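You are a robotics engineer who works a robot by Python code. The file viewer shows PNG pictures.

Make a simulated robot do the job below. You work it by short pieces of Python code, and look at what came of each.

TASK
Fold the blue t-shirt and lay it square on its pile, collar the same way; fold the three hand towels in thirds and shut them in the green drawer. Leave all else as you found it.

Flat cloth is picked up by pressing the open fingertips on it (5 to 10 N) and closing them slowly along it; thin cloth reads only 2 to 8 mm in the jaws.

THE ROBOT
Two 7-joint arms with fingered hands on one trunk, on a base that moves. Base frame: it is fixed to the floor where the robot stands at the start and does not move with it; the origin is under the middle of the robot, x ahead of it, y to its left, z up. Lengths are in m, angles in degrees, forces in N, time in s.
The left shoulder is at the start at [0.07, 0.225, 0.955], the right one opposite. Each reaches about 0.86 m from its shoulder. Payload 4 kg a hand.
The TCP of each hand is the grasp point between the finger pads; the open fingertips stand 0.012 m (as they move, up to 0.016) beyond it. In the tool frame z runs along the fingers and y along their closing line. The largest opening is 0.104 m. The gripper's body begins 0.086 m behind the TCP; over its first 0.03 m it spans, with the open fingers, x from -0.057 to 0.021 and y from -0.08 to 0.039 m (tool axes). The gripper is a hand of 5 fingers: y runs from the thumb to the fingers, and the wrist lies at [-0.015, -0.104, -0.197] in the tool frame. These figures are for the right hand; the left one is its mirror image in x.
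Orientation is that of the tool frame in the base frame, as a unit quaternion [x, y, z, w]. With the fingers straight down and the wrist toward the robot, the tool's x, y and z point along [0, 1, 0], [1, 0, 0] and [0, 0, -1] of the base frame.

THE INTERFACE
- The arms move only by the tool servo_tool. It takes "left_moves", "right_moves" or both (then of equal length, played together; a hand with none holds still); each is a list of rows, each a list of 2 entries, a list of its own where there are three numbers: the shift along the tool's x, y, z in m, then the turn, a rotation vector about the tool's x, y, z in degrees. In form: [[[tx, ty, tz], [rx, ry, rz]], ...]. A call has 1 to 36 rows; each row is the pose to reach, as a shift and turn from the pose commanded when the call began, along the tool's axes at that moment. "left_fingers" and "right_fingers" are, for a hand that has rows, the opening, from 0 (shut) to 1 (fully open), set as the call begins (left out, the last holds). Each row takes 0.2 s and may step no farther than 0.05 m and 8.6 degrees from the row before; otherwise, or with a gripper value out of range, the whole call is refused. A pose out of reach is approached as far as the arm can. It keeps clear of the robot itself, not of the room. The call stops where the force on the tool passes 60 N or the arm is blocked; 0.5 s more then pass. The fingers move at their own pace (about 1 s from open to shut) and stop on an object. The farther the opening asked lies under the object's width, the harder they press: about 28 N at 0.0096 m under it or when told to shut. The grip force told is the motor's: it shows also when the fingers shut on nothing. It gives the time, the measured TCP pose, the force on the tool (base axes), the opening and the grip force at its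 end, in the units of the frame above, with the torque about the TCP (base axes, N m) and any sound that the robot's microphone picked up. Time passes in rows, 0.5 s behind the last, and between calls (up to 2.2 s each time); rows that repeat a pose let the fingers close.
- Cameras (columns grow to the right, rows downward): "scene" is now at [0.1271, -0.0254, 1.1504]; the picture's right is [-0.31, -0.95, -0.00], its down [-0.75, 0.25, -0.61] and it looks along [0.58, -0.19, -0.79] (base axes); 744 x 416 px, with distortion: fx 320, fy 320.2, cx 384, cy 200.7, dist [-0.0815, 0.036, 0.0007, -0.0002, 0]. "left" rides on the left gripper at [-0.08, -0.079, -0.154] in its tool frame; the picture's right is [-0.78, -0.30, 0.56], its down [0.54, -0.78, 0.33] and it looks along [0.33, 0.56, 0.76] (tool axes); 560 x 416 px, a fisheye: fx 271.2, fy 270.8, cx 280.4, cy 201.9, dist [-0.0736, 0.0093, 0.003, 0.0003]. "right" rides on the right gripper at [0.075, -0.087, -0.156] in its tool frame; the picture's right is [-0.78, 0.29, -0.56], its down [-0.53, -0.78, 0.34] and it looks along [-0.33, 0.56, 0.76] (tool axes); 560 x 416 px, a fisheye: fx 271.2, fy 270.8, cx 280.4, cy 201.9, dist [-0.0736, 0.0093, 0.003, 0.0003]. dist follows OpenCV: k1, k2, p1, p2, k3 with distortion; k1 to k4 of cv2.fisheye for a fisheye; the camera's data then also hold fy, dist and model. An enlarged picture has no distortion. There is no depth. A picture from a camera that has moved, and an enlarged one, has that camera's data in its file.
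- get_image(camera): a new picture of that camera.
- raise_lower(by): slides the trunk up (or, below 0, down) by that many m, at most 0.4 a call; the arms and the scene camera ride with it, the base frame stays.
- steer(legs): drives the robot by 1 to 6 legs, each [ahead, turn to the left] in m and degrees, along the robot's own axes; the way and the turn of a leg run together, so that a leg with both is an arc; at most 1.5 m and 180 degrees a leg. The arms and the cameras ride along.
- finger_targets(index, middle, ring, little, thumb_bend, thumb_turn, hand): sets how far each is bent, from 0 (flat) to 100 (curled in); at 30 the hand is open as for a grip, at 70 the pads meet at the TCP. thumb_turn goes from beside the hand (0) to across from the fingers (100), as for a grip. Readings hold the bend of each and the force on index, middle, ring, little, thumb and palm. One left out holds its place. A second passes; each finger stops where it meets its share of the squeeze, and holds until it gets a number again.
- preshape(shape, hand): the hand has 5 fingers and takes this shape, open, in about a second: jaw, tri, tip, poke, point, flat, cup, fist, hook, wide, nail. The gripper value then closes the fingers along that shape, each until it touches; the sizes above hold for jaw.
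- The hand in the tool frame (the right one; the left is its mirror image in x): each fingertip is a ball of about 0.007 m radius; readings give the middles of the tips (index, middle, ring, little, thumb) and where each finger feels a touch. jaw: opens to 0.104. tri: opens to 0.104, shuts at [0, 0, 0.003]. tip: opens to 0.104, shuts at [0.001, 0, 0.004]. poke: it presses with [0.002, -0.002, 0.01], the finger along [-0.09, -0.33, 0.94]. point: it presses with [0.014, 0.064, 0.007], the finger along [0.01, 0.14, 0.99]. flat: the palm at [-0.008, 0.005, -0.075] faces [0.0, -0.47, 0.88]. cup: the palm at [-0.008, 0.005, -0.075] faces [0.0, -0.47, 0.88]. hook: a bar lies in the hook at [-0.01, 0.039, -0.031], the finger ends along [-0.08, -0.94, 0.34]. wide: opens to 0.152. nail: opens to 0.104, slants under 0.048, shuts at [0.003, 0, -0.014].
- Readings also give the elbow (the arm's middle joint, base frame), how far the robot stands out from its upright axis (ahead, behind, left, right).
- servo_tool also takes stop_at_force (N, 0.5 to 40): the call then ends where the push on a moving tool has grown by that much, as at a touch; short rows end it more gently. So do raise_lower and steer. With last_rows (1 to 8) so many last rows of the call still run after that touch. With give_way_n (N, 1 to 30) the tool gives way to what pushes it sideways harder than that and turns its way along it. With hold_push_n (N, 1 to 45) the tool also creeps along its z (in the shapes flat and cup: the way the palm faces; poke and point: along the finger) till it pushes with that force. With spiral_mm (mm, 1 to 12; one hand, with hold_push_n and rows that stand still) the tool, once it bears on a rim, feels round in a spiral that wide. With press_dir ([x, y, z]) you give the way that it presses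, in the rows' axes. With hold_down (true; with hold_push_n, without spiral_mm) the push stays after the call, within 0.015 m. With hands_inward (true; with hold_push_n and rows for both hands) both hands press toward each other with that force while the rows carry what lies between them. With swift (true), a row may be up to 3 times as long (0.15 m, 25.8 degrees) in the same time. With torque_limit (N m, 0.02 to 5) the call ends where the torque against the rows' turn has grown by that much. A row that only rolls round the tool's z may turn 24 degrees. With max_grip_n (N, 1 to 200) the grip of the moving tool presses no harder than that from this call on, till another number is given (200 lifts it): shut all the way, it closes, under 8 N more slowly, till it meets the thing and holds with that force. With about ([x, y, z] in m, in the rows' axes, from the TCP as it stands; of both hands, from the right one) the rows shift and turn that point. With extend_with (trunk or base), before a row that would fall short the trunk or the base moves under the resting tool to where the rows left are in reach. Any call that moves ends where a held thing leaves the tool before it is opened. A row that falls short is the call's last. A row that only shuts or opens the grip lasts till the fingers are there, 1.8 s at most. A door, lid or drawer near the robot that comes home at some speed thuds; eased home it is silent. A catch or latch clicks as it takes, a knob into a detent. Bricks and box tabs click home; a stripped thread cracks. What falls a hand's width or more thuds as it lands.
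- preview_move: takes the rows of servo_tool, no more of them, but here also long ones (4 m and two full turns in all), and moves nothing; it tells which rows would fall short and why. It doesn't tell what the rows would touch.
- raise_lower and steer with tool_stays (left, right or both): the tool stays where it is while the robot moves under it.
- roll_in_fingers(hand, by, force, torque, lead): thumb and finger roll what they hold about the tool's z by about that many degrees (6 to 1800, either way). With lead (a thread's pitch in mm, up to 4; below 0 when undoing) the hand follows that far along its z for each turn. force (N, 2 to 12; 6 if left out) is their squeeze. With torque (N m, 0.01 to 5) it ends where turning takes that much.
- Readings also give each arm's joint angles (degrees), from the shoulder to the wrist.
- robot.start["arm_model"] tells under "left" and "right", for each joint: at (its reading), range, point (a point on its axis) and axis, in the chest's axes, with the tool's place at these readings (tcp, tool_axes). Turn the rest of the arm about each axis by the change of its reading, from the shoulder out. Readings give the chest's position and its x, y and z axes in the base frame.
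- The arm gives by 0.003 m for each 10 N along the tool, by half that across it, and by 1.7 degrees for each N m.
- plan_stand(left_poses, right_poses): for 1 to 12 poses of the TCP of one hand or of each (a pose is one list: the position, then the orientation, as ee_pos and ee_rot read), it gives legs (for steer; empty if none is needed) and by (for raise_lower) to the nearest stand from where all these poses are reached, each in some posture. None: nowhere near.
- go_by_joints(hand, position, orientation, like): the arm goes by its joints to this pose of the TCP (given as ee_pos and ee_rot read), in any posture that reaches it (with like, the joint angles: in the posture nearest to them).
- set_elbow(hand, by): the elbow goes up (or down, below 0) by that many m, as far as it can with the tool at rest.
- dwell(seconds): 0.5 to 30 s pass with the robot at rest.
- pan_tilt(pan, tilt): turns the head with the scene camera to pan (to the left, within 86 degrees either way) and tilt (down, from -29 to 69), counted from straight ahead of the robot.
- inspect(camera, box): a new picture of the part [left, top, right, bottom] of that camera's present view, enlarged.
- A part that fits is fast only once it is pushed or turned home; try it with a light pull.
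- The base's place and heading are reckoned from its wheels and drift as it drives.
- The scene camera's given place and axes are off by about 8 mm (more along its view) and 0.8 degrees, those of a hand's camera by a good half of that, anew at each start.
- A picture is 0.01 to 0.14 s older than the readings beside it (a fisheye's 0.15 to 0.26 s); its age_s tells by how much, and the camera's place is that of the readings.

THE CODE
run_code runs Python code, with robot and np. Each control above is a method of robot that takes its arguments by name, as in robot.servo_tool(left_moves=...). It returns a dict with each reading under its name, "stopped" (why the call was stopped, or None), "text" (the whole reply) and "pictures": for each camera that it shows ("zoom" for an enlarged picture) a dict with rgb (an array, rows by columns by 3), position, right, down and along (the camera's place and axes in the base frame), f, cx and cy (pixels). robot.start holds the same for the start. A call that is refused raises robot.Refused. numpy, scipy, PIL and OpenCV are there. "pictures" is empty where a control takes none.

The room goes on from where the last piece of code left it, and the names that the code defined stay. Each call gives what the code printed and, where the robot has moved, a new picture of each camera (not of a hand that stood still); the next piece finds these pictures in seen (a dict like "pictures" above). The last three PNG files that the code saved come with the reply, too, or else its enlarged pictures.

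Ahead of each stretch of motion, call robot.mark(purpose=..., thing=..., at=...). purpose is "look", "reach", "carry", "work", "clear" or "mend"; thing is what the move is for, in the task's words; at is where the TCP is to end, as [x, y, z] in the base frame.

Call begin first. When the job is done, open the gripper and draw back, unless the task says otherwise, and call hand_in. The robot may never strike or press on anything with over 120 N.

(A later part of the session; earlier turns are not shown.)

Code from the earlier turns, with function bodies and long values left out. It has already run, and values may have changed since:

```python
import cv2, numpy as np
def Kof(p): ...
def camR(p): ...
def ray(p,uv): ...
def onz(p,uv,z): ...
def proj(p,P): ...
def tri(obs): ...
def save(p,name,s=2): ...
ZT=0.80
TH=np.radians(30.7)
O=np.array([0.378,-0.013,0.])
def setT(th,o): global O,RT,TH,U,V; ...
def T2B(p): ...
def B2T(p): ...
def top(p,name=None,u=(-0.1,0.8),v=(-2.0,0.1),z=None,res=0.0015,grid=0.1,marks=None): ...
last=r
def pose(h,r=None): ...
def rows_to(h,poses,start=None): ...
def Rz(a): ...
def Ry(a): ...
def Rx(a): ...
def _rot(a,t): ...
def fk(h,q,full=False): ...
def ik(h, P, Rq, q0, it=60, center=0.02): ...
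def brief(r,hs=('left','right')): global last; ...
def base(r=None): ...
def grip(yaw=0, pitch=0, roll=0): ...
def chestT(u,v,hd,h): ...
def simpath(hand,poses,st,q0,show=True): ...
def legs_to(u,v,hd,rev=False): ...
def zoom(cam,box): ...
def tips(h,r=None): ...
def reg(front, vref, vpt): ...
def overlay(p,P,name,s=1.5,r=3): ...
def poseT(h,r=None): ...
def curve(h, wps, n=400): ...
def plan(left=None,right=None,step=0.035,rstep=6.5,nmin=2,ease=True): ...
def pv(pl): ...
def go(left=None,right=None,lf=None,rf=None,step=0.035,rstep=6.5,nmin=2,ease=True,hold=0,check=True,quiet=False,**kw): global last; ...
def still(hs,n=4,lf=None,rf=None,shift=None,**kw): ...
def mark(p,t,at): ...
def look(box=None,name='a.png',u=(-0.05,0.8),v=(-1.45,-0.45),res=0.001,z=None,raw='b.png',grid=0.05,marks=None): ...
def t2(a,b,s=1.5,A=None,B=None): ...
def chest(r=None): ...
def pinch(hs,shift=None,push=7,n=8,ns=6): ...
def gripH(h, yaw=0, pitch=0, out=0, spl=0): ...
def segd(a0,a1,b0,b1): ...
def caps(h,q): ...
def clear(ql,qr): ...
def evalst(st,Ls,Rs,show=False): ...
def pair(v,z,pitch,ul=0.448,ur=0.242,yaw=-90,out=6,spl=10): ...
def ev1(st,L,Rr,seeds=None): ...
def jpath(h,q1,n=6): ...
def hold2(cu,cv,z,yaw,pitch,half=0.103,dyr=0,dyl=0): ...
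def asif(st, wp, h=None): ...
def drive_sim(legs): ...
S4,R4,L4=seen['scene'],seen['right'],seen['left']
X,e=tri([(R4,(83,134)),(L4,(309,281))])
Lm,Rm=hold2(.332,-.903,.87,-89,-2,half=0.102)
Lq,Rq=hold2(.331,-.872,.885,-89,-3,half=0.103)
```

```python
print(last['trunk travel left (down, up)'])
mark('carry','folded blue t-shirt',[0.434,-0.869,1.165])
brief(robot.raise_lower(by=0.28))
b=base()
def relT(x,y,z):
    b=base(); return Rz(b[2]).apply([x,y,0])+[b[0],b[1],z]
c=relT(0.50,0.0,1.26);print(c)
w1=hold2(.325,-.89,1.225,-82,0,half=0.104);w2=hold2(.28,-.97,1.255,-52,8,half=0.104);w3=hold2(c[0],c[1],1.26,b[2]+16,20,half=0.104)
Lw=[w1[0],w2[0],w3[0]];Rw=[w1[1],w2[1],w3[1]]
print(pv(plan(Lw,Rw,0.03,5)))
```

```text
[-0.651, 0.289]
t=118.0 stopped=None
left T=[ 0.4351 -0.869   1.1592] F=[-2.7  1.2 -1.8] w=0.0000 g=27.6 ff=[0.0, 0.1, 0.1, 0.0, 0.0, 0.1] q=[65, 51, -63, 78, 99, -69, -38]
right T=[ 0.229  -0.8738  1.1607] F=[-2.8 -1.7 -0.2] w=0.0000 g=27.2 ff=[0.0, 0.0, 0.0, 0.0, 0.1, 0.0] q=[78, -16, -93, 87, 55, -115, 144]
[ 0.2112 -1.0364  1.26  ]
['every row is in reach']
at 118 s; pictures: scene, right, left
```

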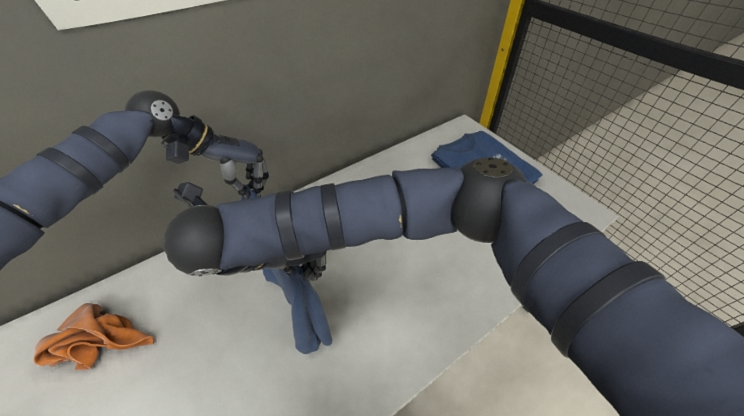

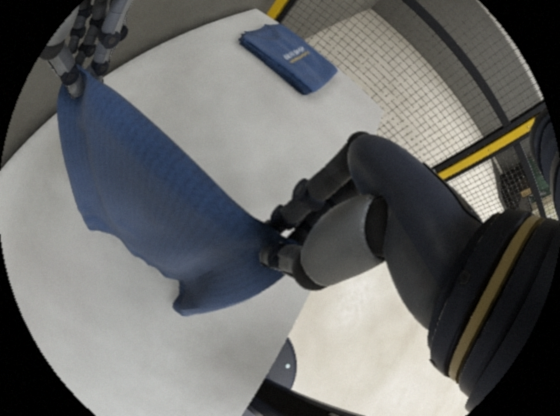

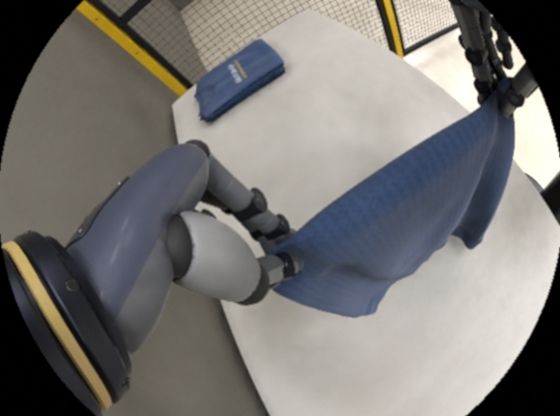

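```python
ZP2=zoom('left',[175,25,305,135]);ZP3=zoom('right',[225,10,350,105])
mark('carry','folded blue t-shirt',[0.27,-1.5,1.26])
r=go(Lw,Rw,step=0.03,rstep=5)
legs=[[0,-70],[0.45,0],[0.29,83]];print(drive_sim(legs))
```

```text
t=123.4 stopped=None
left T=[ 0.2432 -0.9379  1.2601] F=[ 0.2 -0.6 -0.8] w=0.0000 g=28.2 ff=[0.1, 0.0, 0.0, 0.1, 0.0, 0.1] q=[65, 34, -73, 139, 17, -113, 89]
right T=[ 0.1779 -1.1354  1.261 ] F=[ 0.9  3.  -0.8] w=0.0000 g=28.4 ff=[0.0, 0.0, 0.1, 0.0, 0.0, 0.0] q=[101, 53, -108, 128, 36, -47, 74]
  | left joints allow a turn about the tool's z of: [280.0, 0.0] | right joints allow a turn about the tool's z of: [110.0, -30.0]
[ -0.1923  -1.4261 -21.3718]
at 124 s; pictures: scene, right, left, 243_zoom.png, 244_zoom.png
```

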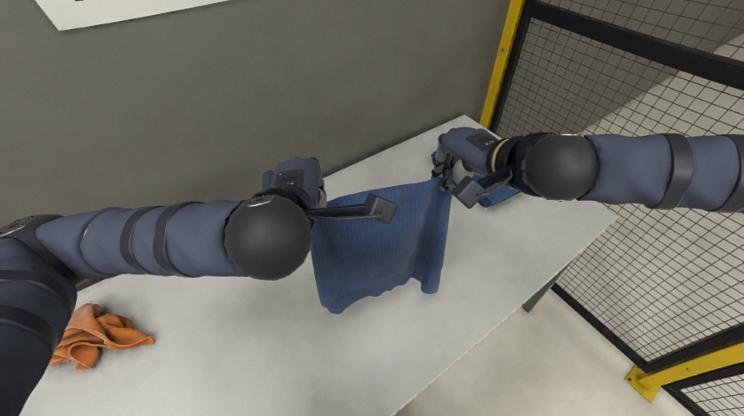

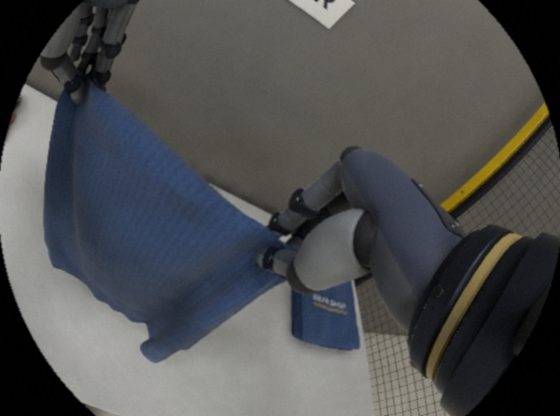

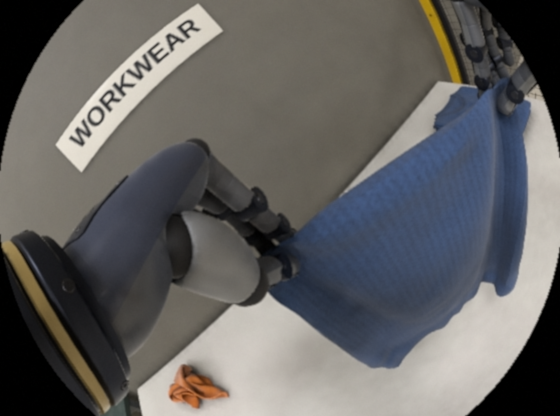

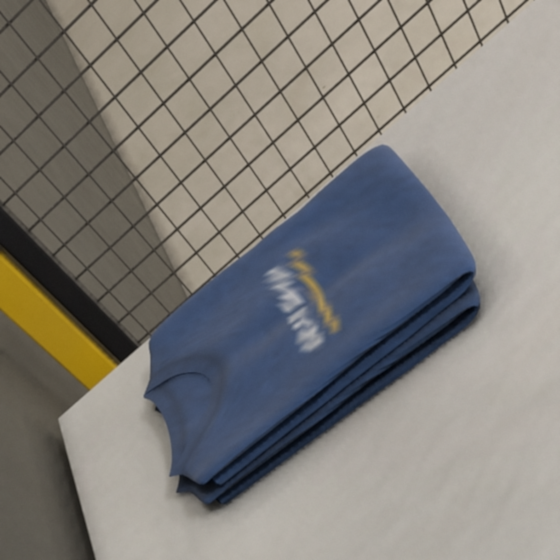

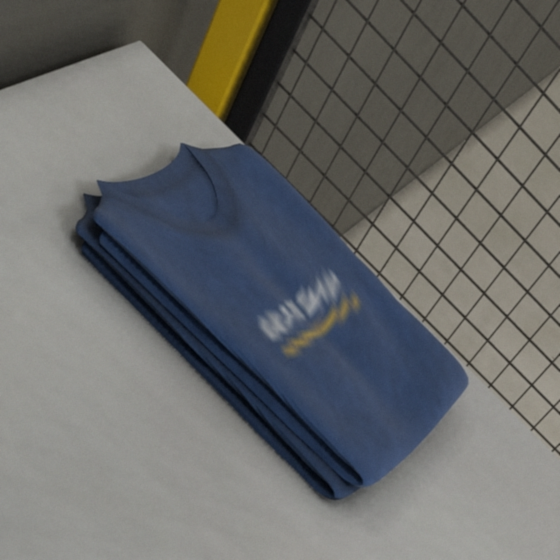

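```python
S5=seen['scene']
print('post foot',B2T(onz(S5,[(626,378),(648,402),(660,388)],0.0)))
for z in (0.03,0.1,0.15): print('rail',z,B2T(onz(S5,[(556,289),(640,365)],z)))
X,e=tri([(S5,(487,127)),(S4,(501,66))]);print(B2T(X),e)
print('elbow',Rz(-base()[2]).apply(B2T(last['right_elbow'])-[base()[0],base()[1],0]),last['stands out'])
for nm,a,b_ in [('neckL',(171,476),(98,181)),('neckR',(144,397),(181,143)),('shL',(200,483),(94,216)),('foldL',(474,272),(366,485)),('foldR',(383,146),(468,380)),('bneckL',(177,491),(84,194))]:
    X,e=tri([(ZP2,a),(ZP3,b_)]);print(nm,B2T(X),e)
print('table corner',B2T(tri([(ZP2,(58,419)),(ZP3,(141,41))])[0]))
```

```text
post foot [[-0.4537 -1.974  -0.    ]
 [-0.5614 -1.9601  0.    ]
 [-0.5659 -2.0635 -0.    ]]
rail 0.03 [[ 0.0239 -2.0654  0.03  ]
 [-0.4566 -2.0634  0.03  ]]
rail 0.1 [[ 0.0192 -2.0118  0.1   ]
 [-0.4404 -2.0098  0.1   ]]
rail 0.15 [[ 0.0158 -1.9735  0.15  ]
 [-0.4288 -1.9716  0.15  ]]
[ 0.6334 -1.8814  0.8099] [0.005, 0.005]
elbow [ 0.2854 -0.4779  1.472 ] [0.56, 0.27, 0.47, 0.55]
neckL [ 0.6327 -1.5966  0.8295] [0.0099, 0.0099]
neckR [ 0.625  -1.7174  0.8418] [0.0112, 0.0112]
shL [ 0.6016 -1.5418  0.8388] [0.0099, 0.0099]
foldL [ 0.29   -1.5392  0.8345] [0.0071, 0.0071]
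foldR [ 0.2837 -1.7609  0.8549] [0.0097, 0.0097]
bneckL [ 0.6394 -1.5937  0.8141] [0.0105, 0.0105]
table corner [ 0.7481 -1.8399  0.8225]
at 124 s; pictures: none, as the robot has not moved
```

```python
def elb(h,st=None):
    b=base(); e=Rz(-b[2]).apply(B2T(last[h+'_elbow'])-[b[0],b[1],0])
    return e if st is None else Rz(st[2]).apply(e)+[st[0],st[1],0]
brief(robot.set_elbow(hand='right',by=-0.22),('right',))
st=(-0.13,-1.39,-14)
print(elb('right'),elb('right',st),last['stands out'])
seq=[hold2(.5,-1.675,1.25,-2,35,.104),hold2(.62,-1.675,1.2,-2,45,.104),hold2(.45,-1.67,1.0,-2,45,.104),hold2(.29,-1.665,.875,-2,45,.104),hold2(.23,-1.665,.88,-2,45,.104)]
print(pv(plan([asif(st,s[0]) for s in seq],[asif(st,s[1]) for s in seq])))
```

```text
t=128.2 stopped=None
right T=[ 0.1788 -1.1356  1.2606] F=[ 1.4  2.8 -1.9] w=0.0000 g=28.1 ff=[0.0, 0.0, 0.0, 0.0, 0.1, 0.0] q=[42, 39, -38, 127, 37, -75, 33]
[ 0.2626 -0.4237  1.25  ] [ 0.0223 -1.8647  1.25  ] [0.56, 0.27, 0.47, 0.5]
['every row is in reach']
at 129 s; pictures: scene
```

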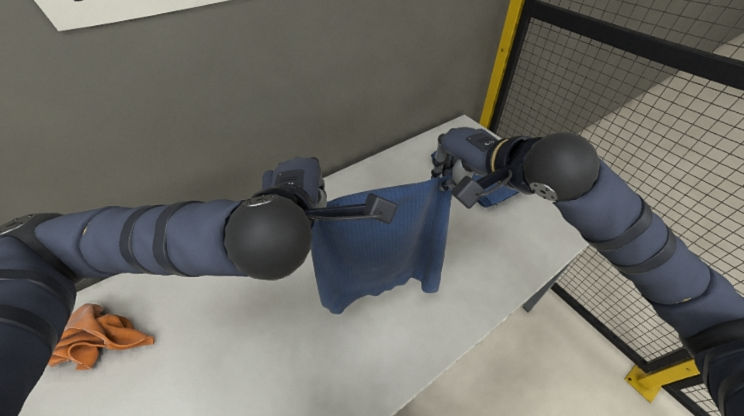

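```python
from scipy.optimize import fsolve
def legs_arc(u,v,hd,rad=0.2,guess=(-68,0.42)):
    def mk(x):
        t=hd-base()[2]-x[0]; return [[0.0,float(x[0])],[float(x[1]),0.0],[float(abs(np.radians(t))*rad),float(t)]]
    x=fsolve(lambda x:drive_sim(mk(x))[:2]-[u,v],guess); return mk(x)
legs=legs_arc(-0.13,-1.385,-14);print(legs)
mark('carry','folded blue t-shirt',[0.355,-1.5,1.26])
brief(robot.steer(legs=legs));print(base())
```

```text
[[0.0, -66.47860829768901], [0.4064548907412471, 0.0], [0.3031651527148196, 86.85041872999116]]
t=138.2 stopped=None
left T=[ 0.356  -1.4239  1.2605] F=[-0.3  1.   0.6] w=0.0000 g=28.1 ff=[0.0, 0.0, 0.0, 0.0, 0.1, 0.0] q=[66, 34, -73, 139, 18, -113, 89]
right T=[ 0.3594 -1.6317  1.2606] F=[ 0.5  2.8 -0.4] w=0.0000 g=27.5 ff=[0.0, 0.0, 0.0, 0.1, 0.0, 0.1] q=[42, 39, -38, 127, 37, -75, 33]
  | cut short: leg 3
[ -0.1204  -1.3986 -15.7718]
at 138 s; pictures: scene, right, left
```

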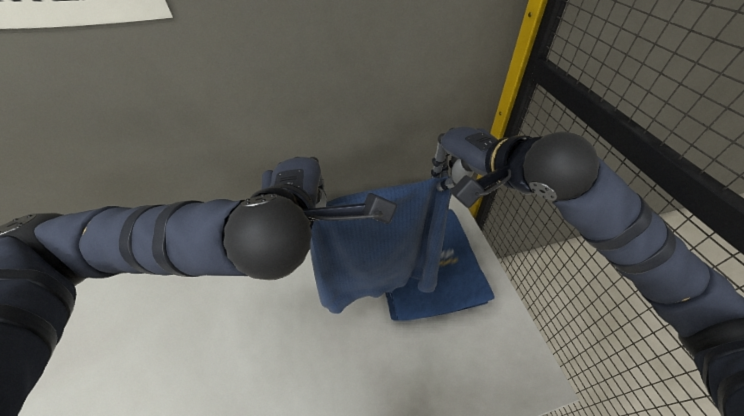

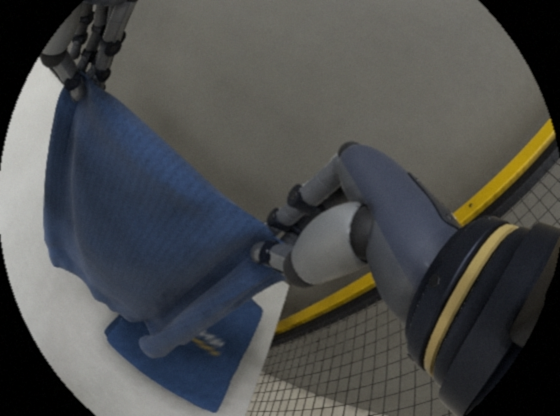

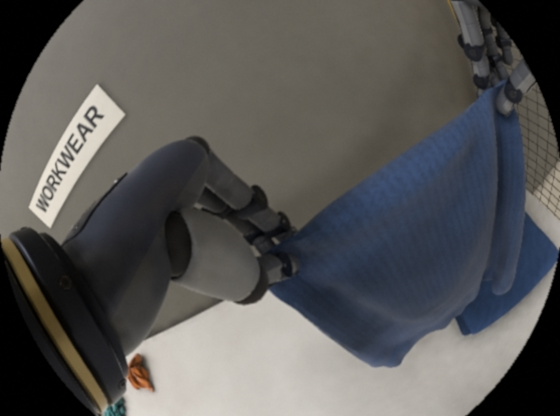

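```python
print([l for l in last['text'].split('\n') if not l.startswith(('left_','right_'))])
S6,R6,L6=seen['scene'],seen['right'],seen['left']
print('right edge',B2T(onz(S6,[(579,402),(467,207)],ZT)),'back',B2T(onz(S6,[(90,276),(215,250)],ZT)))
for z in (0.83,0.84): print('pile near corners',B2T(onz(S6,[(392,320),(494,298)],z)))
print('elbow',B2T(last['right_elbow']))
Z1=zoom('scene',[300,165,600,415]);save(Z1,'a.png',1.7)
```

```text
['clock: 138.2', 'trunk travel left (down, up): [-0.931, 0.009]', 'robot x, y, heading: [1.0101, -1.2809, 13.6]', 'stands out: [0.56, 0.27, 0.47, 0.5]', 'chest position: [1.0099, -1.2771, 1.4359]', 'chest axes: [[0.9717, 0.2362, -0.0007], [-0.2362, 0.9717, -0.0004], [0.0006, 0.0005, 1.0]]', 'head pan, tilt: [0.0, 48.1]', 'cut short: leg 3']
right edge [[ 0.012  -1.9013  0.8   ]
 [ 0.6289 -1.9062  0.8   ]] back [[ 0.683  -0.6999  0.8   ]
 [ 0.6792 -1.0672  0.8   ]]
pile near corners [[ 0.3088 -1.5376  0.83  ]
 [ 0.2897 -1.8194  0.83  ]]
pile near corners [[ 0.3052 -1.5363  0.84  ]
 [ 0.2862 -1.8146  0.84  ]]
elbow [ 0.0151 -1.8732  1.251 ]
at 140 s; pictures: a.png
```

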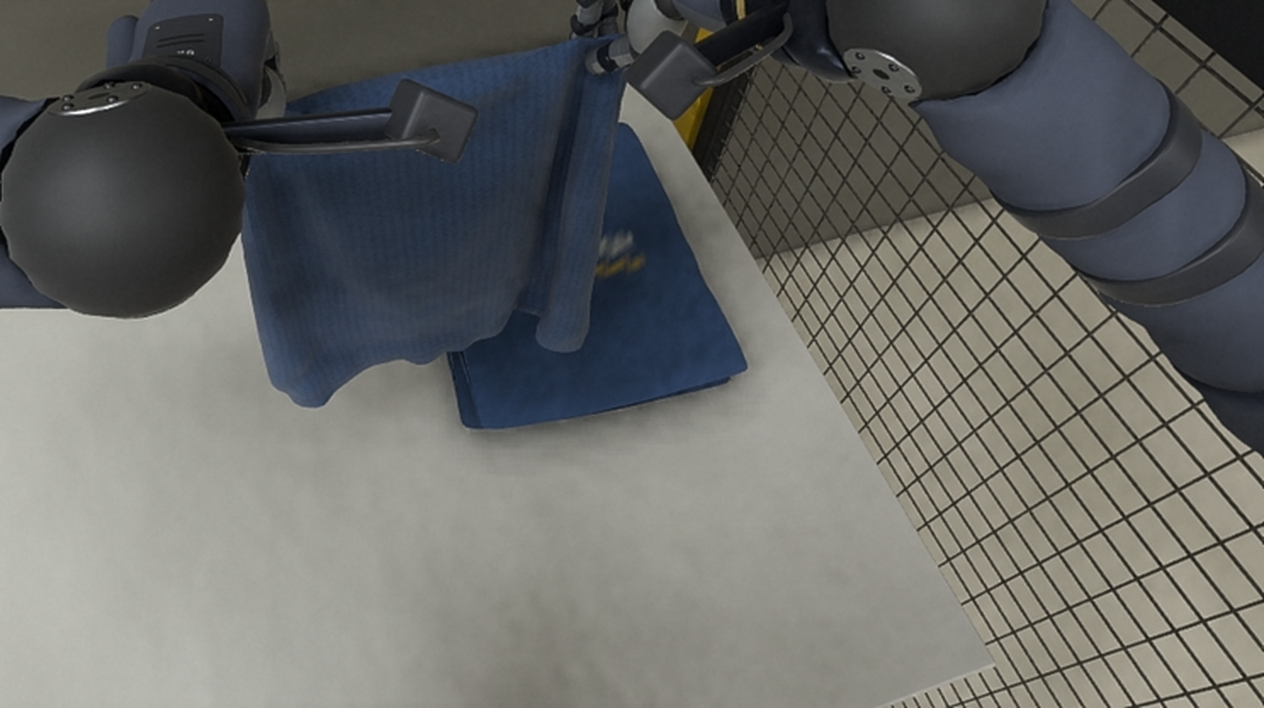

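```python
def pv_(u): return -1.68+(u-0.29)*np.tan(np.radians(-2.7))
seq=[hold2(.52,-1.64,1.25,-2,32,.105),hold2(.635,pv_(.635),1.215,-2.7,42,.105)]
mark('carry','folded blue t-shirt',seq[-1][0][0])
r=go([s[0] for s in seq],[s[1] for s in seq],step=0.025,rstep=4)
print('elbow',B2T(last['right_elbow']))
Z1=zoom('scene',[330,90,560,340]);save(Z1,'a.png',1.7)
```

```text
t=143.1 stopped=None
left T=[ 0.639  -1.5914  1.2158] F=[-0.8 -0.1  2.9] w=0.0000 g=27.7 ff=[0.0, 0.1, 0.1, 0.0, 0.1, 0.0] q=[70, 8, -82, 64, -10, -60, 89]
right T=[ 0.6295 -1.8014  1.2161] F=[ 0.5  3.7 -1. ] w=0.0000 g=27.6 ff=[0.1, 0.0, 0.0, 0.0, 0.0, 0.0] q=[59, 24, -45, 51, 78, -18, -33]
  | left joints allow a turn about the tool's z of: [80.0, -60.0] | right joints allow a turn about the tool's z of: [0.0, 0.0]
elbow [ 0.1149 -1.8204  1.289 ]
at 144 s; pictures: scene, right, left, a.png
```

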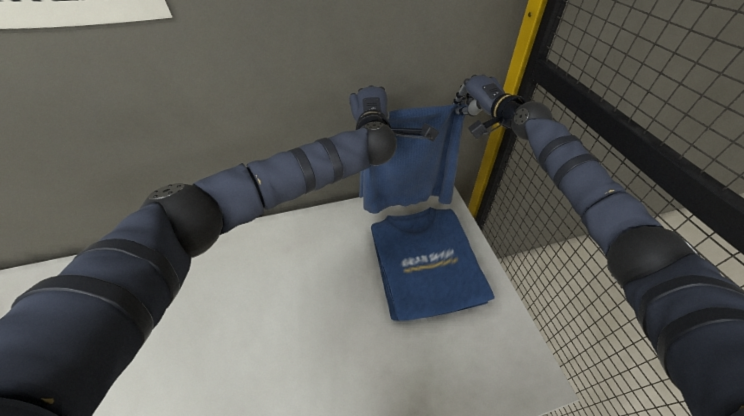

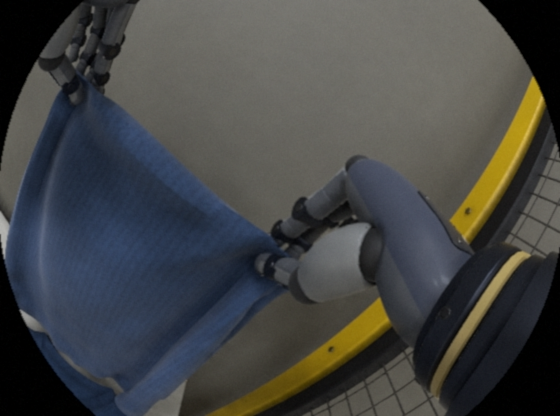

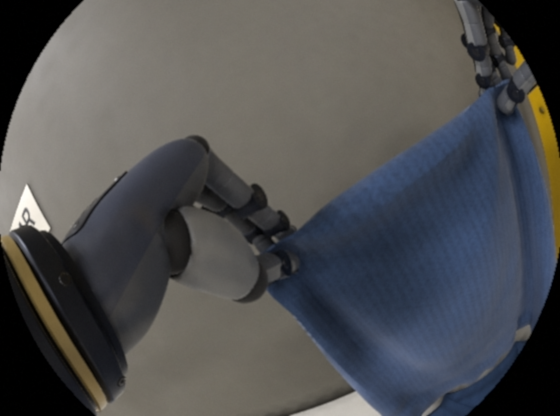

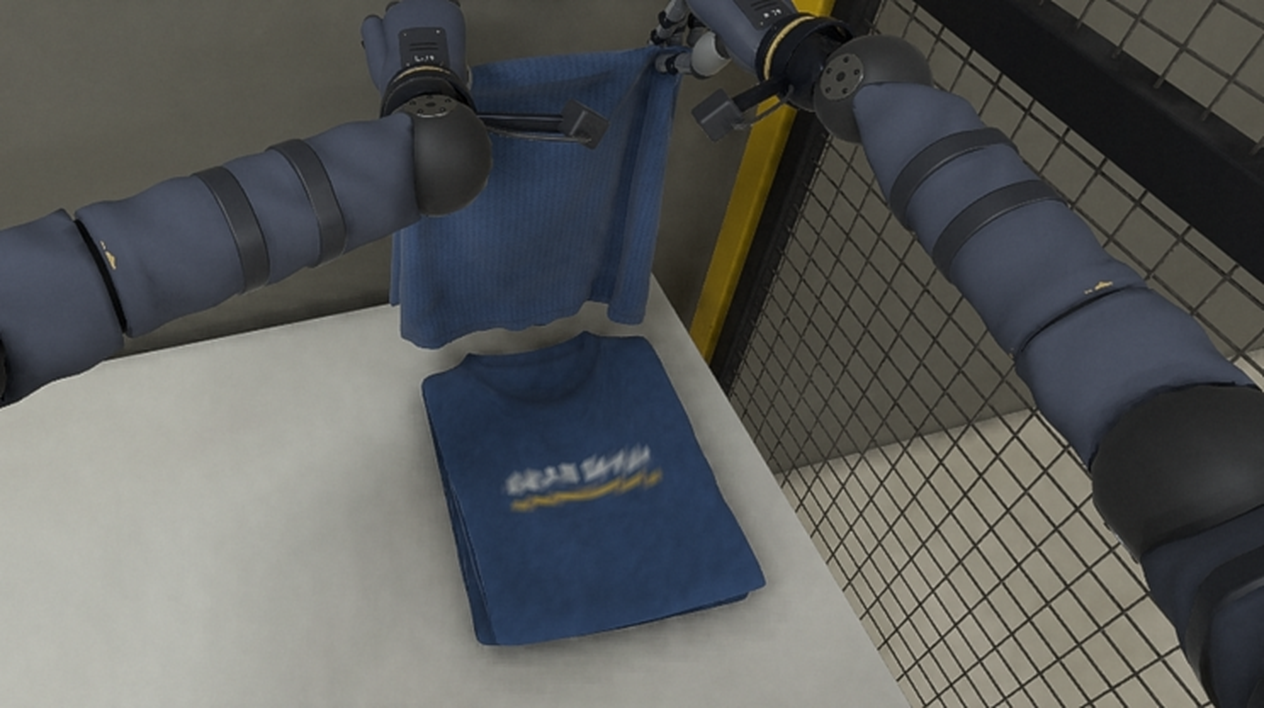

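```python
ZPile=Z1
for z in (0.835,0.845):
    print(z,[B2T(onz(Z1,[np.array(v)/1.7],z)[0]).round(3)[:2].tolist() for v in [(423,380),(468,354),(585,331),(648,340),(765,584),(620,626),(495,641)]])
def onu(p,uv,u):
    v=ray(p,uv)@RT; o=B2T(p['position']); return o+v*((u-o[0])/v[:,0])[:,None]
print(onu(Z1,np.array([(402,335),(430,348),(520,328),(590,303),(630,324),(644,320),(392,303)])/1.7,0.625))
top([Z1],'a.png',u=(0.2,0.75),v=(-1.92,-1.45),z=0.84,res=0.0007,grid=0.05);
```

```text
0.835 [[0.617, -1.562], [0.64, -1.622], [0.636, -1.768], [0.603, -1.835], [0.289, -1.818], [0.288, -1.667], [0.306, -1.551]]
0.845 [[0.61, -1.56], [0.632, -1.62], [0.629, -1.764], [0.595, -1.83], [0.285, -1.813], [0.285, -1.665], [0.303, -1.55]]
[[ 0.625  -1.5427  0.9119]
 [ 0.625  -1.5733  0.8798]
 [ 0.625  -1.6793  0.8808]
 [ 0.625  -1.7625  0.8984]
 [ 0.625  -1.8203  0.8441]
 [ 0.625  -1.8382  0.8458]
 [ 0.625  -1.5346  0.9656]]
at 144 s; pictures: a.png
```

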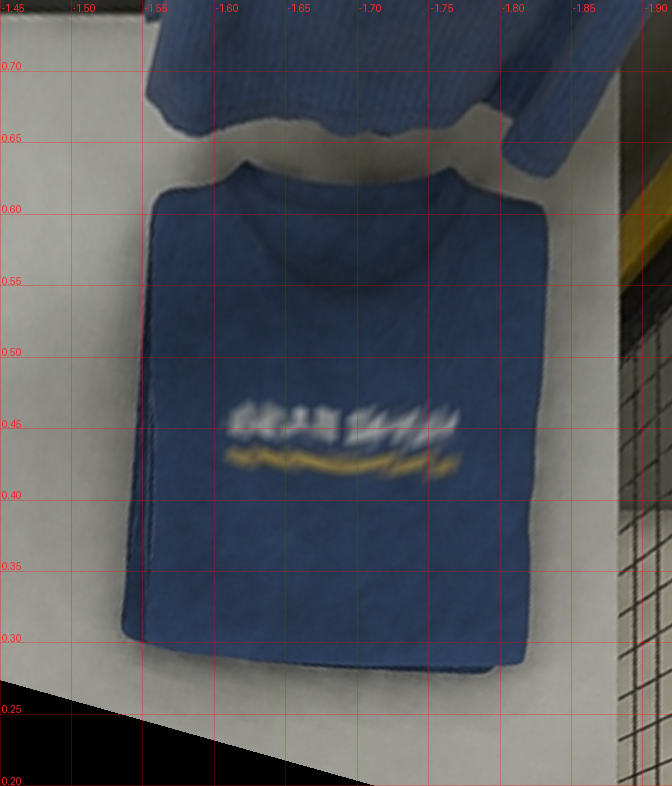

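```python
def pv_(u): return -1.680+(u-0.29)*np.tan(np.radians(-2.5))
seq=[hold2(u,pv_(u),z,-2.5,p,.105) for u,z,p in [(.637,1.19,42),(.605,1.152,42),(.555,1.11,42),(.50,1.065,42)]]
mark('carry','folded blue t-shirt',[0.305,-1.575,0.875])
r=go([s[0] for s in seq],[s[1] for s in seq],step=0.022,rstep=4)
print('elbow',B2T(last['right_elbow']))
Z1=zoom('scene',[330,130,560,340]);save(Z1,'a.png',1.7)
```

```text
t=147.0 stopped=None
left T=[ 0.5053 -1.5852  1.0641] F=[0.8 1.  2.9] w=0.0000 g=27.8 ff=[0.1, 0.1, 0.0, 0.0, 0.1, 0.0] q=[53, 9, -92, 75, -28, -74, 105]
right T=[ 0.4951 -1.7942  1.0646] F=[-0.1  3.4 -0.3] w=0.0000 g=27.8 ff=[0.1, 0.0, 0.0, 0.1, 0.1, 0.0] q=[34, 38, -50, 73, 89, 1, -41]
  | left joints allow a turn about the tool's z of: [210.0, -70.0] | right joints allow a turn about the tool's z of: [0.0, 0.0]
elbow [-0.0098 -1.8604  1.222 ]
at 147 s; pictures: scene, right, left, a.png
```

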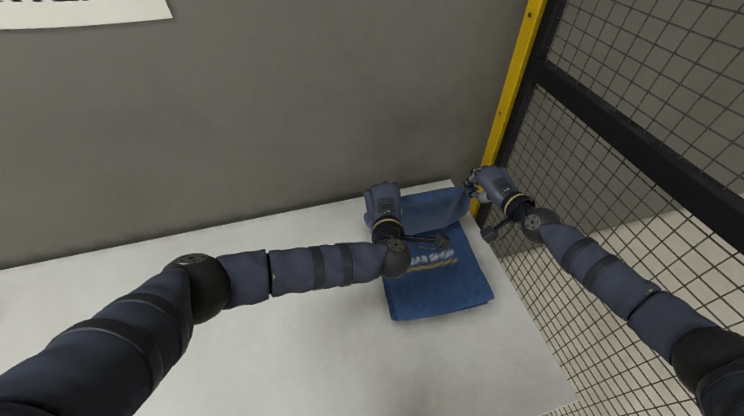

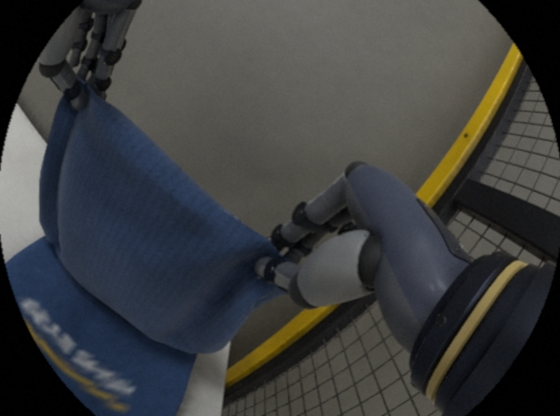

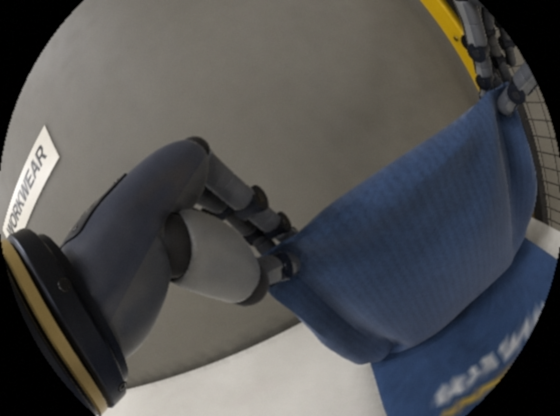

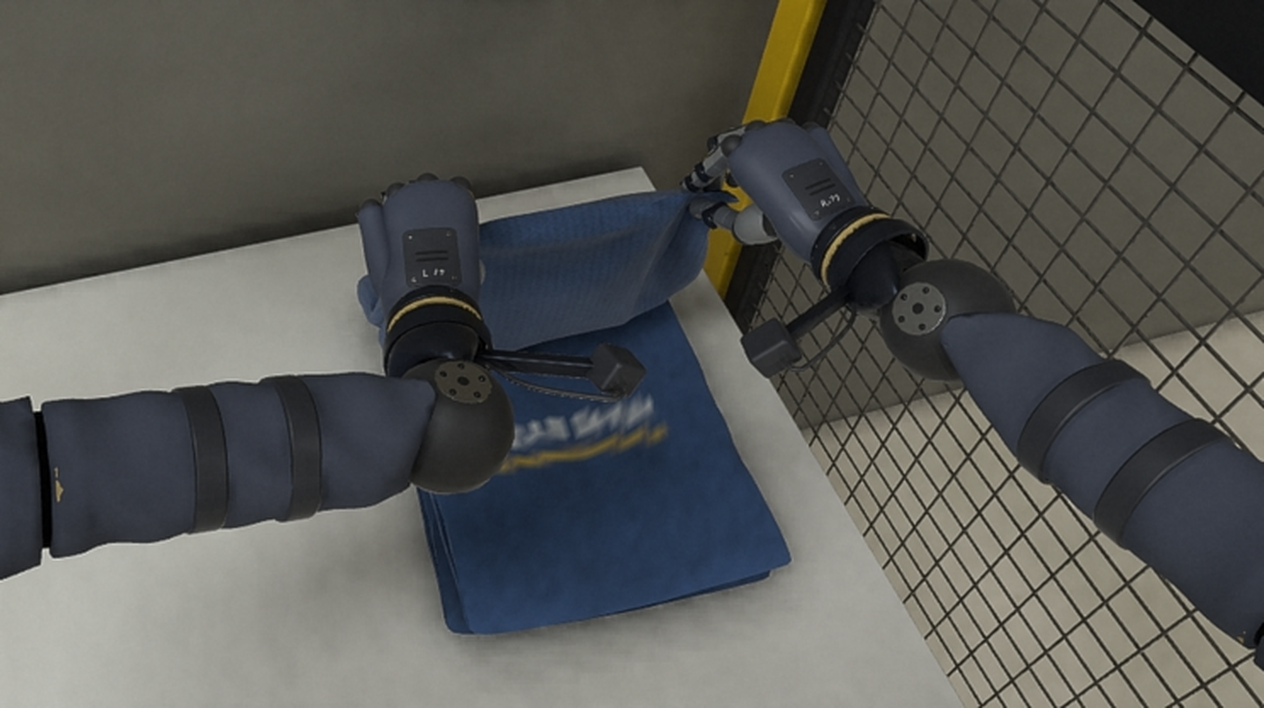

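```python
seq=[hold2(u,pv_(u),z,-2.5,p,.105) for u,z,p in [(.44,1.015,42),(.38,0.96,42),(.335,.908,42)]]
r=go([s[0] for s in seq],[s[1] for s in seq],step=0.022,rstep=4)
print('elbow',B2T(last['right_elbow']))
Z1=zoom('scene',[330,160,560,360]);save(Z1,'a.png',1.7)
```

```text
t=150.9 stopped=None
left T=[ 0.3395 -1.578   0.908 ] F=[-0.2  0.1  1.6] w=0.0000 g=28.1 ff=[0.1, 0.1, 0.1, 0.0, 0.1, 0.1] q=[32, -1, -103, 61, -44, -84, 121]
right T=[ 0.3298 -1.7871  0.9077] F=[ 1.8  3.4 -0.4] w=0.0000 g=27.5 ff=[0.1, 0.0, 0.0, 0.1, 0.1, 0.0] q=[22, 46, -71, 71, 68, 34, -15]
  | left joints allow a turn about the tool's z of: [120.0, -20.0] | right joints allow a turn about the tool's z of: [170.0, -260.0]
elbow [-0.0834 -1.8729  1.214 ]
at 151 s; pictures: scene, right, left, a.png
```

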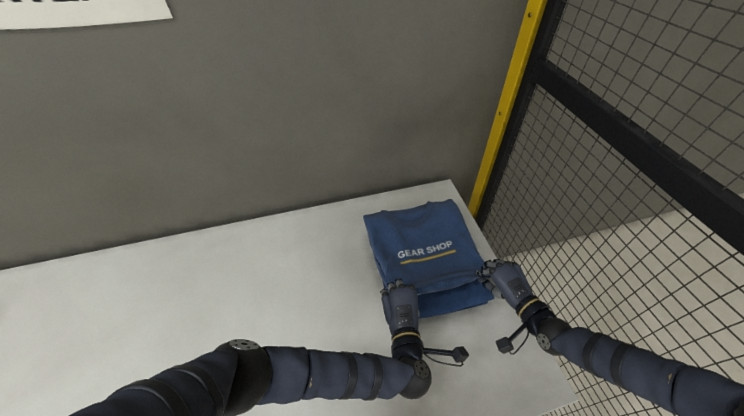

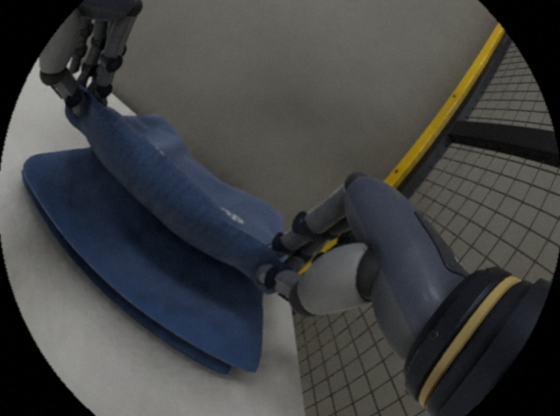

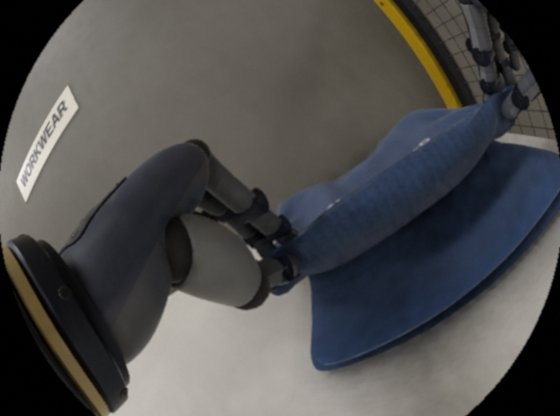

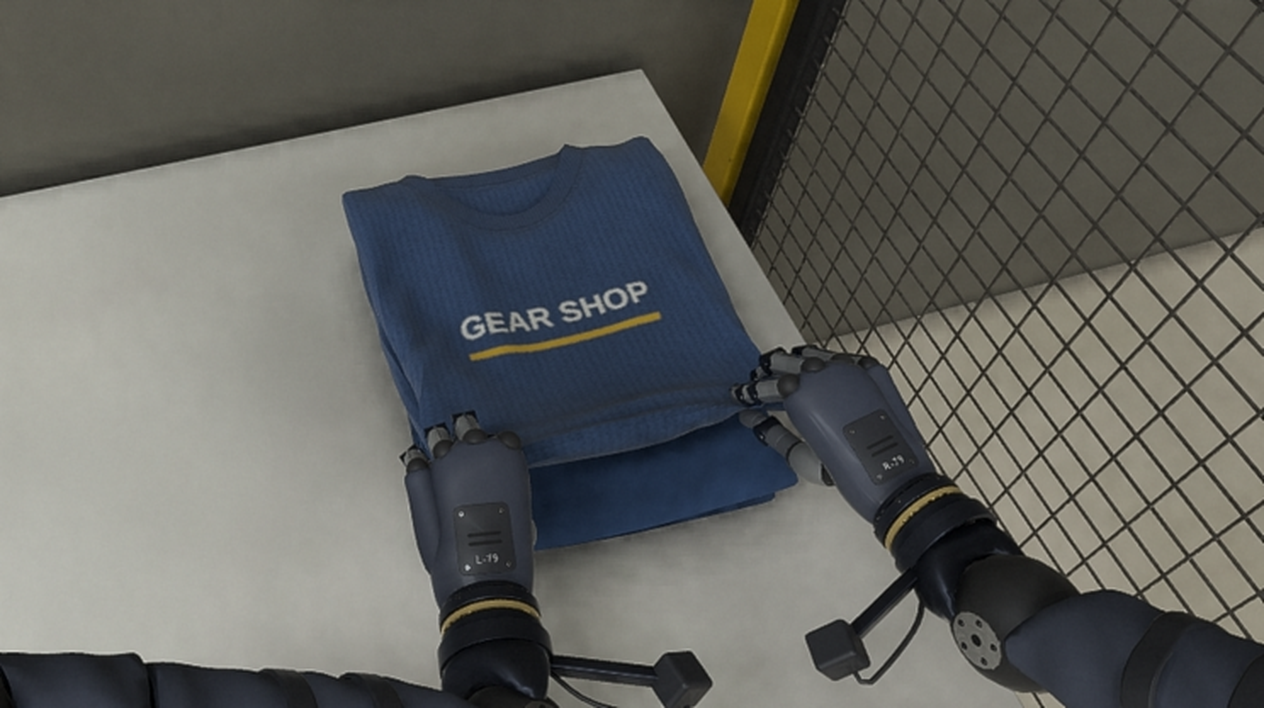

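```python
pileP=np.array([B2T(onz(ZPile,[np.array(v)/1.7],0.84)[0]) for v in [(423,380),(468,354),(585,331),(648,340),(765,584),(620,626),(495,641)]])
for z in (0.85,0.86,0.87):
    print(z,[B2T(onz(Z1,[np.array(v)/1.7],z)[0]).round(3)[:2].tolist() for v in [(343,194),(410,177),(568,145),(646,138)]])
print(pileP[:,:2].round(3).tolist())
top([Z1],'a.png',u=(0.2,0.75),v=(-1.92,-1.45),z=0.86,res=0.0007,grid=0.05,marks=list(pileP));
```

```text
0.85 [[0.649, -1.544], [0.652, -1.61], [0.65, -1.767], [0.638, -1.843]]
0.86 [[0.641, -1.543], [0.644, -1.607], [0.642, -1.763], [0.63, -1.838]]
0.87 [[0.633, -1.541], [0.636, -1.605], [0.634, -1.758], [0.622, -1.833]]
[[0.613, -1.561], [0.636, -1.621], [0.632, -1.766], [0.599, -1.833], [0.287, -1.815], [0.287, -1.666], [0.305, -1.551]]
at 151 s; pictures: a.png
```

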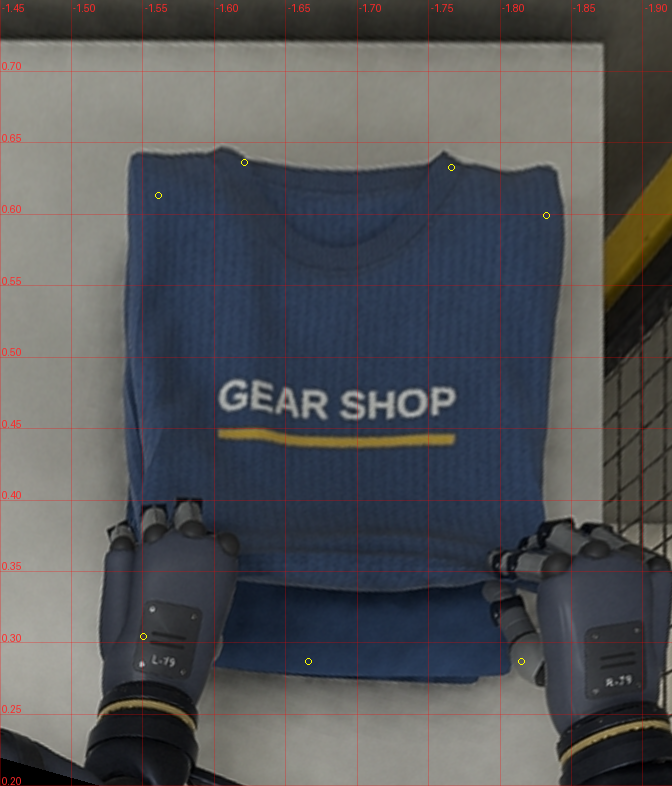

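```python
seq=[hold2(u,pv_(u)-0.002,z,-2.5,p,.106) for u,z,p in [(.312,.882,43),(.295,.866,44)]]
r=go([s[0] for s in seq],[s[1] for s in seq],step=0.015,rstep=4)
print('elbow',B2T(last['right_elbow']))
Z1=zoom('scene',[330,160,560,360]);save(Z1,'b.png',1.7)
top([Z1],'a.png',u=(0.2,0.75),v=(-1.92,-1.45),z=0.86,res=0.0007,grid=0.05,marks=list(pileP));
```

```text
t=152.5 stopped=None
left T=[ 0.2994 -1.5761  0.8665] F=[-0.1  0.9  3.4] w=0.0000 g=28.3 ff=[0.1, 0.0, 0.0, 0.0, 0.0, 0.0] q=[21, -6, -96, 48, -58, -80, 126]
right T=[ 0.2912 -1.7887  0.8664] F=[1.1 3.6 0. ] w=0.0000 g=27.8 ff=[0.0, 0.1, 0.1, 0.0, 0.0, 0.0] q=[19, 43, -75, 62, 63, 44, -9]
  | left joints allow a turn about the tool's z of: [140.0, 0.0] | right joints allow a turn about the tool's z of: [160.0, -150.0]
elbow [-0.0876 -1.8579  1.197 ]
at 153 s; pictures: scene, right, left, b.png, a.png
```

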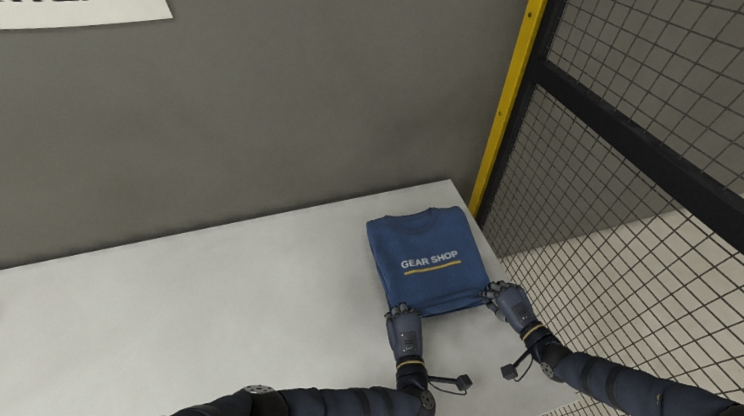

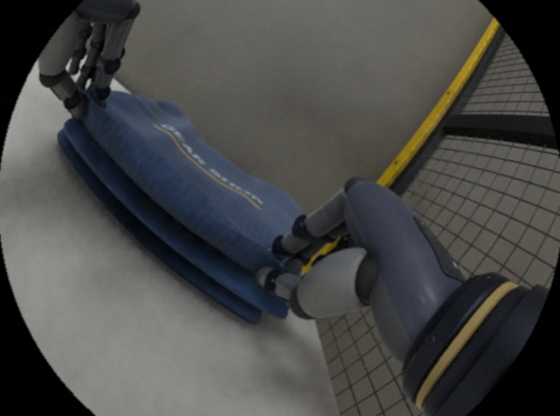

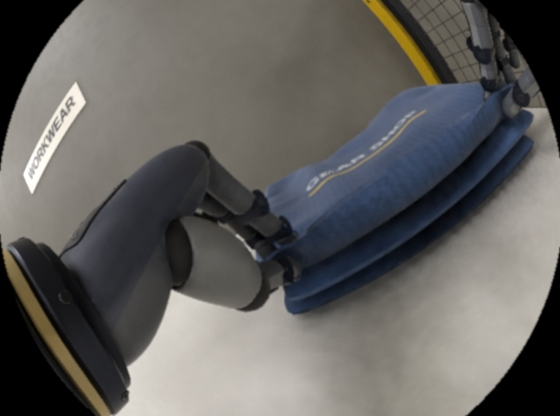

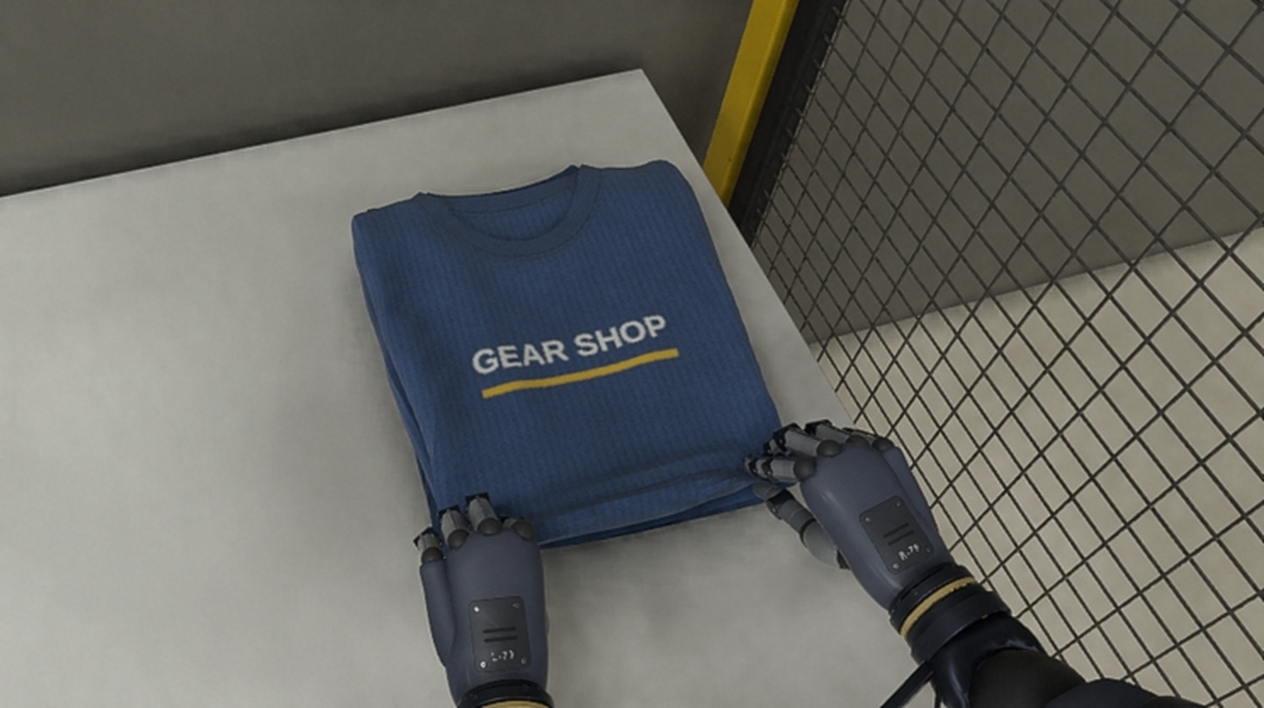

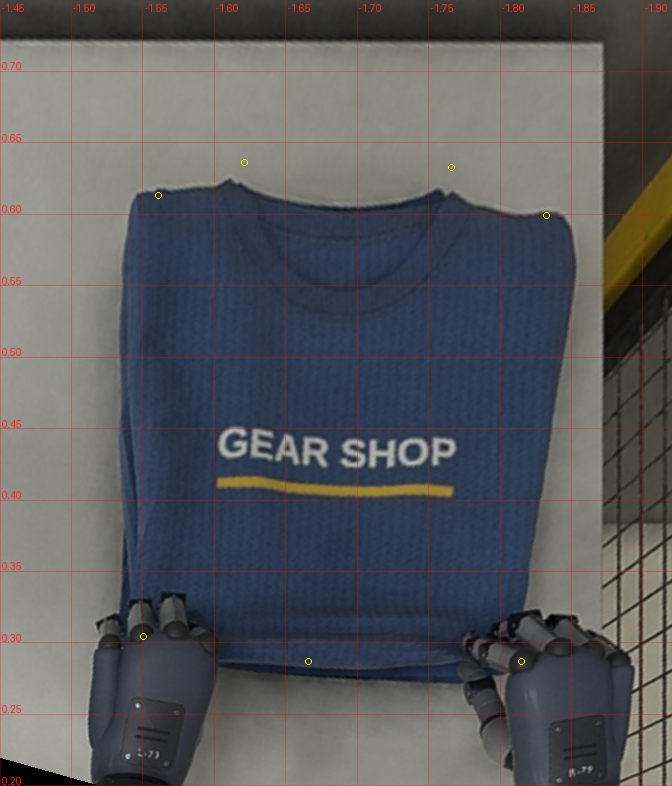

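```python
seq=[hold2(.293,-1.682,.867,-2.5,44,.106),hold2(.275,-1.682,.870,-2.5,42,.106),hold2(.245,-1.68,.885,-2.5,36,.108),hold2(.235,-1.66,.94,-2.5,22,.112)]
Lw=[s[0] for s in seq]+[([0.28,-1.38,1.0],grip(-20,10))]
Rw=[s[1] for s in seq]+[([0.24,-1.70,1.0],grip(-8,10))]
mark('clear','blue t-shirt',Lw[-1][0])
r=go(Lw[:4],Rw[:4],lf=0.4,rf=0.4,step=0.014,rstep=3)
r=go(Lw[4:],Rw[4:],step=0.035)
print('elbow',B2T(last['right_elbow']))
Z1=zoom('scene',[330,160,560,360]);save(Z1,'b.png',1.7)
top([Z1],'a.png',u=(0.2,0.75),v=(-1.92,-1.45),z=0.86,res=0.0007,grid=0.05,marks=list(pileP));
```

```text
t=155.4 stopped=None
left T=[ 0.2394 -1.548   0.9402] F=[0.5 1.1 1.2] w=0.0420 g=0.0 ff=[0.1, 0.0, 0.0, 0.1, 0.0, 0.0] q=[20, 10, -88, 94, -39, -87, 98]
right T=[ 0.2301 -1.7715  0.9403] F=[ 0.8  2.2 -0.2] w=0.0427 g=0.1 ff=[0.0, 0.1, 0.0, 0.0, 0.0, 0.1] q=[15, 65, -68, 102, 124, 19, -64]
  | left joints allow a turn about the tool's z of: [130.0, -40.0] | right joints allow a turn about the tool's z of: [180.0, -10.0]
NOT RUN ['right hand would fall short: row 6, 7 (row 6: joint 5 at its end (1 is at the shoulder); short by 0.012 m and 3.0 degrees; another posture of the arm reaches the last pose; with extend_with the robot looks for a place from which the rows are in reach)']
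Traceback (most recent call last):
  File "code70", line 7, in <module>
    r=go(Lw[4:],Rw[4:],step=0.035)
  File "code15", line 43, in go
    print('NOT RUN',ls); raise RuntimeError('short')
                         ^^^^^^^^^^^^^^^^^^^^^^^^^^^
RuntimeError: short
at 155 s; pictures: scene, right, left
```

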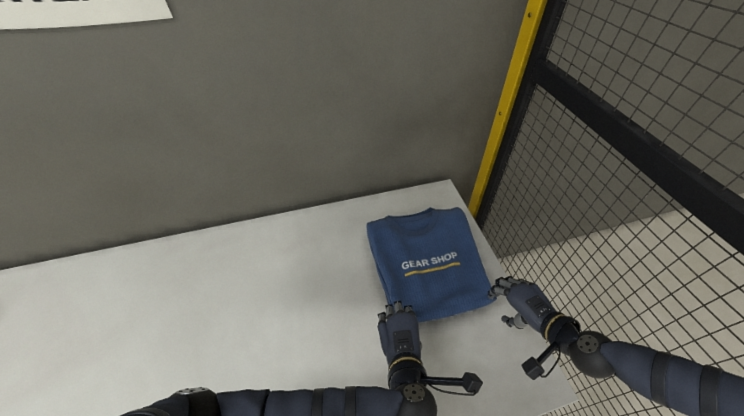

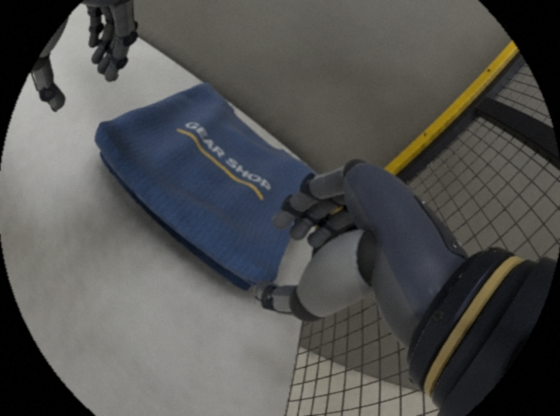

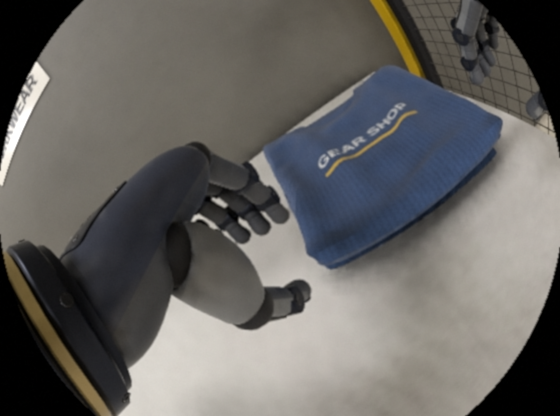

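```python
print('elbow',B2T(last['right_elbow']),last['stands out'])
Z1=zoom('scene',[340,185,530,335]);save(Z1,'b.png',1.7)
top([Z1],'a.png',u=(0.2,0.75),v=(-1.92,-1.45),z=0.86,res=0.0007,grid=0.05,marks=list(pileP));
Z2=zoom('left',[255,55,510,280]);save(Z2,'c.png',1.7)
```

```text
elbow [-0.1463 -1.9235  1.285 ] [0.49, 0.27, 0.32, 0.59]
at 155 s; pictures: b.png, a.png, c.png
```

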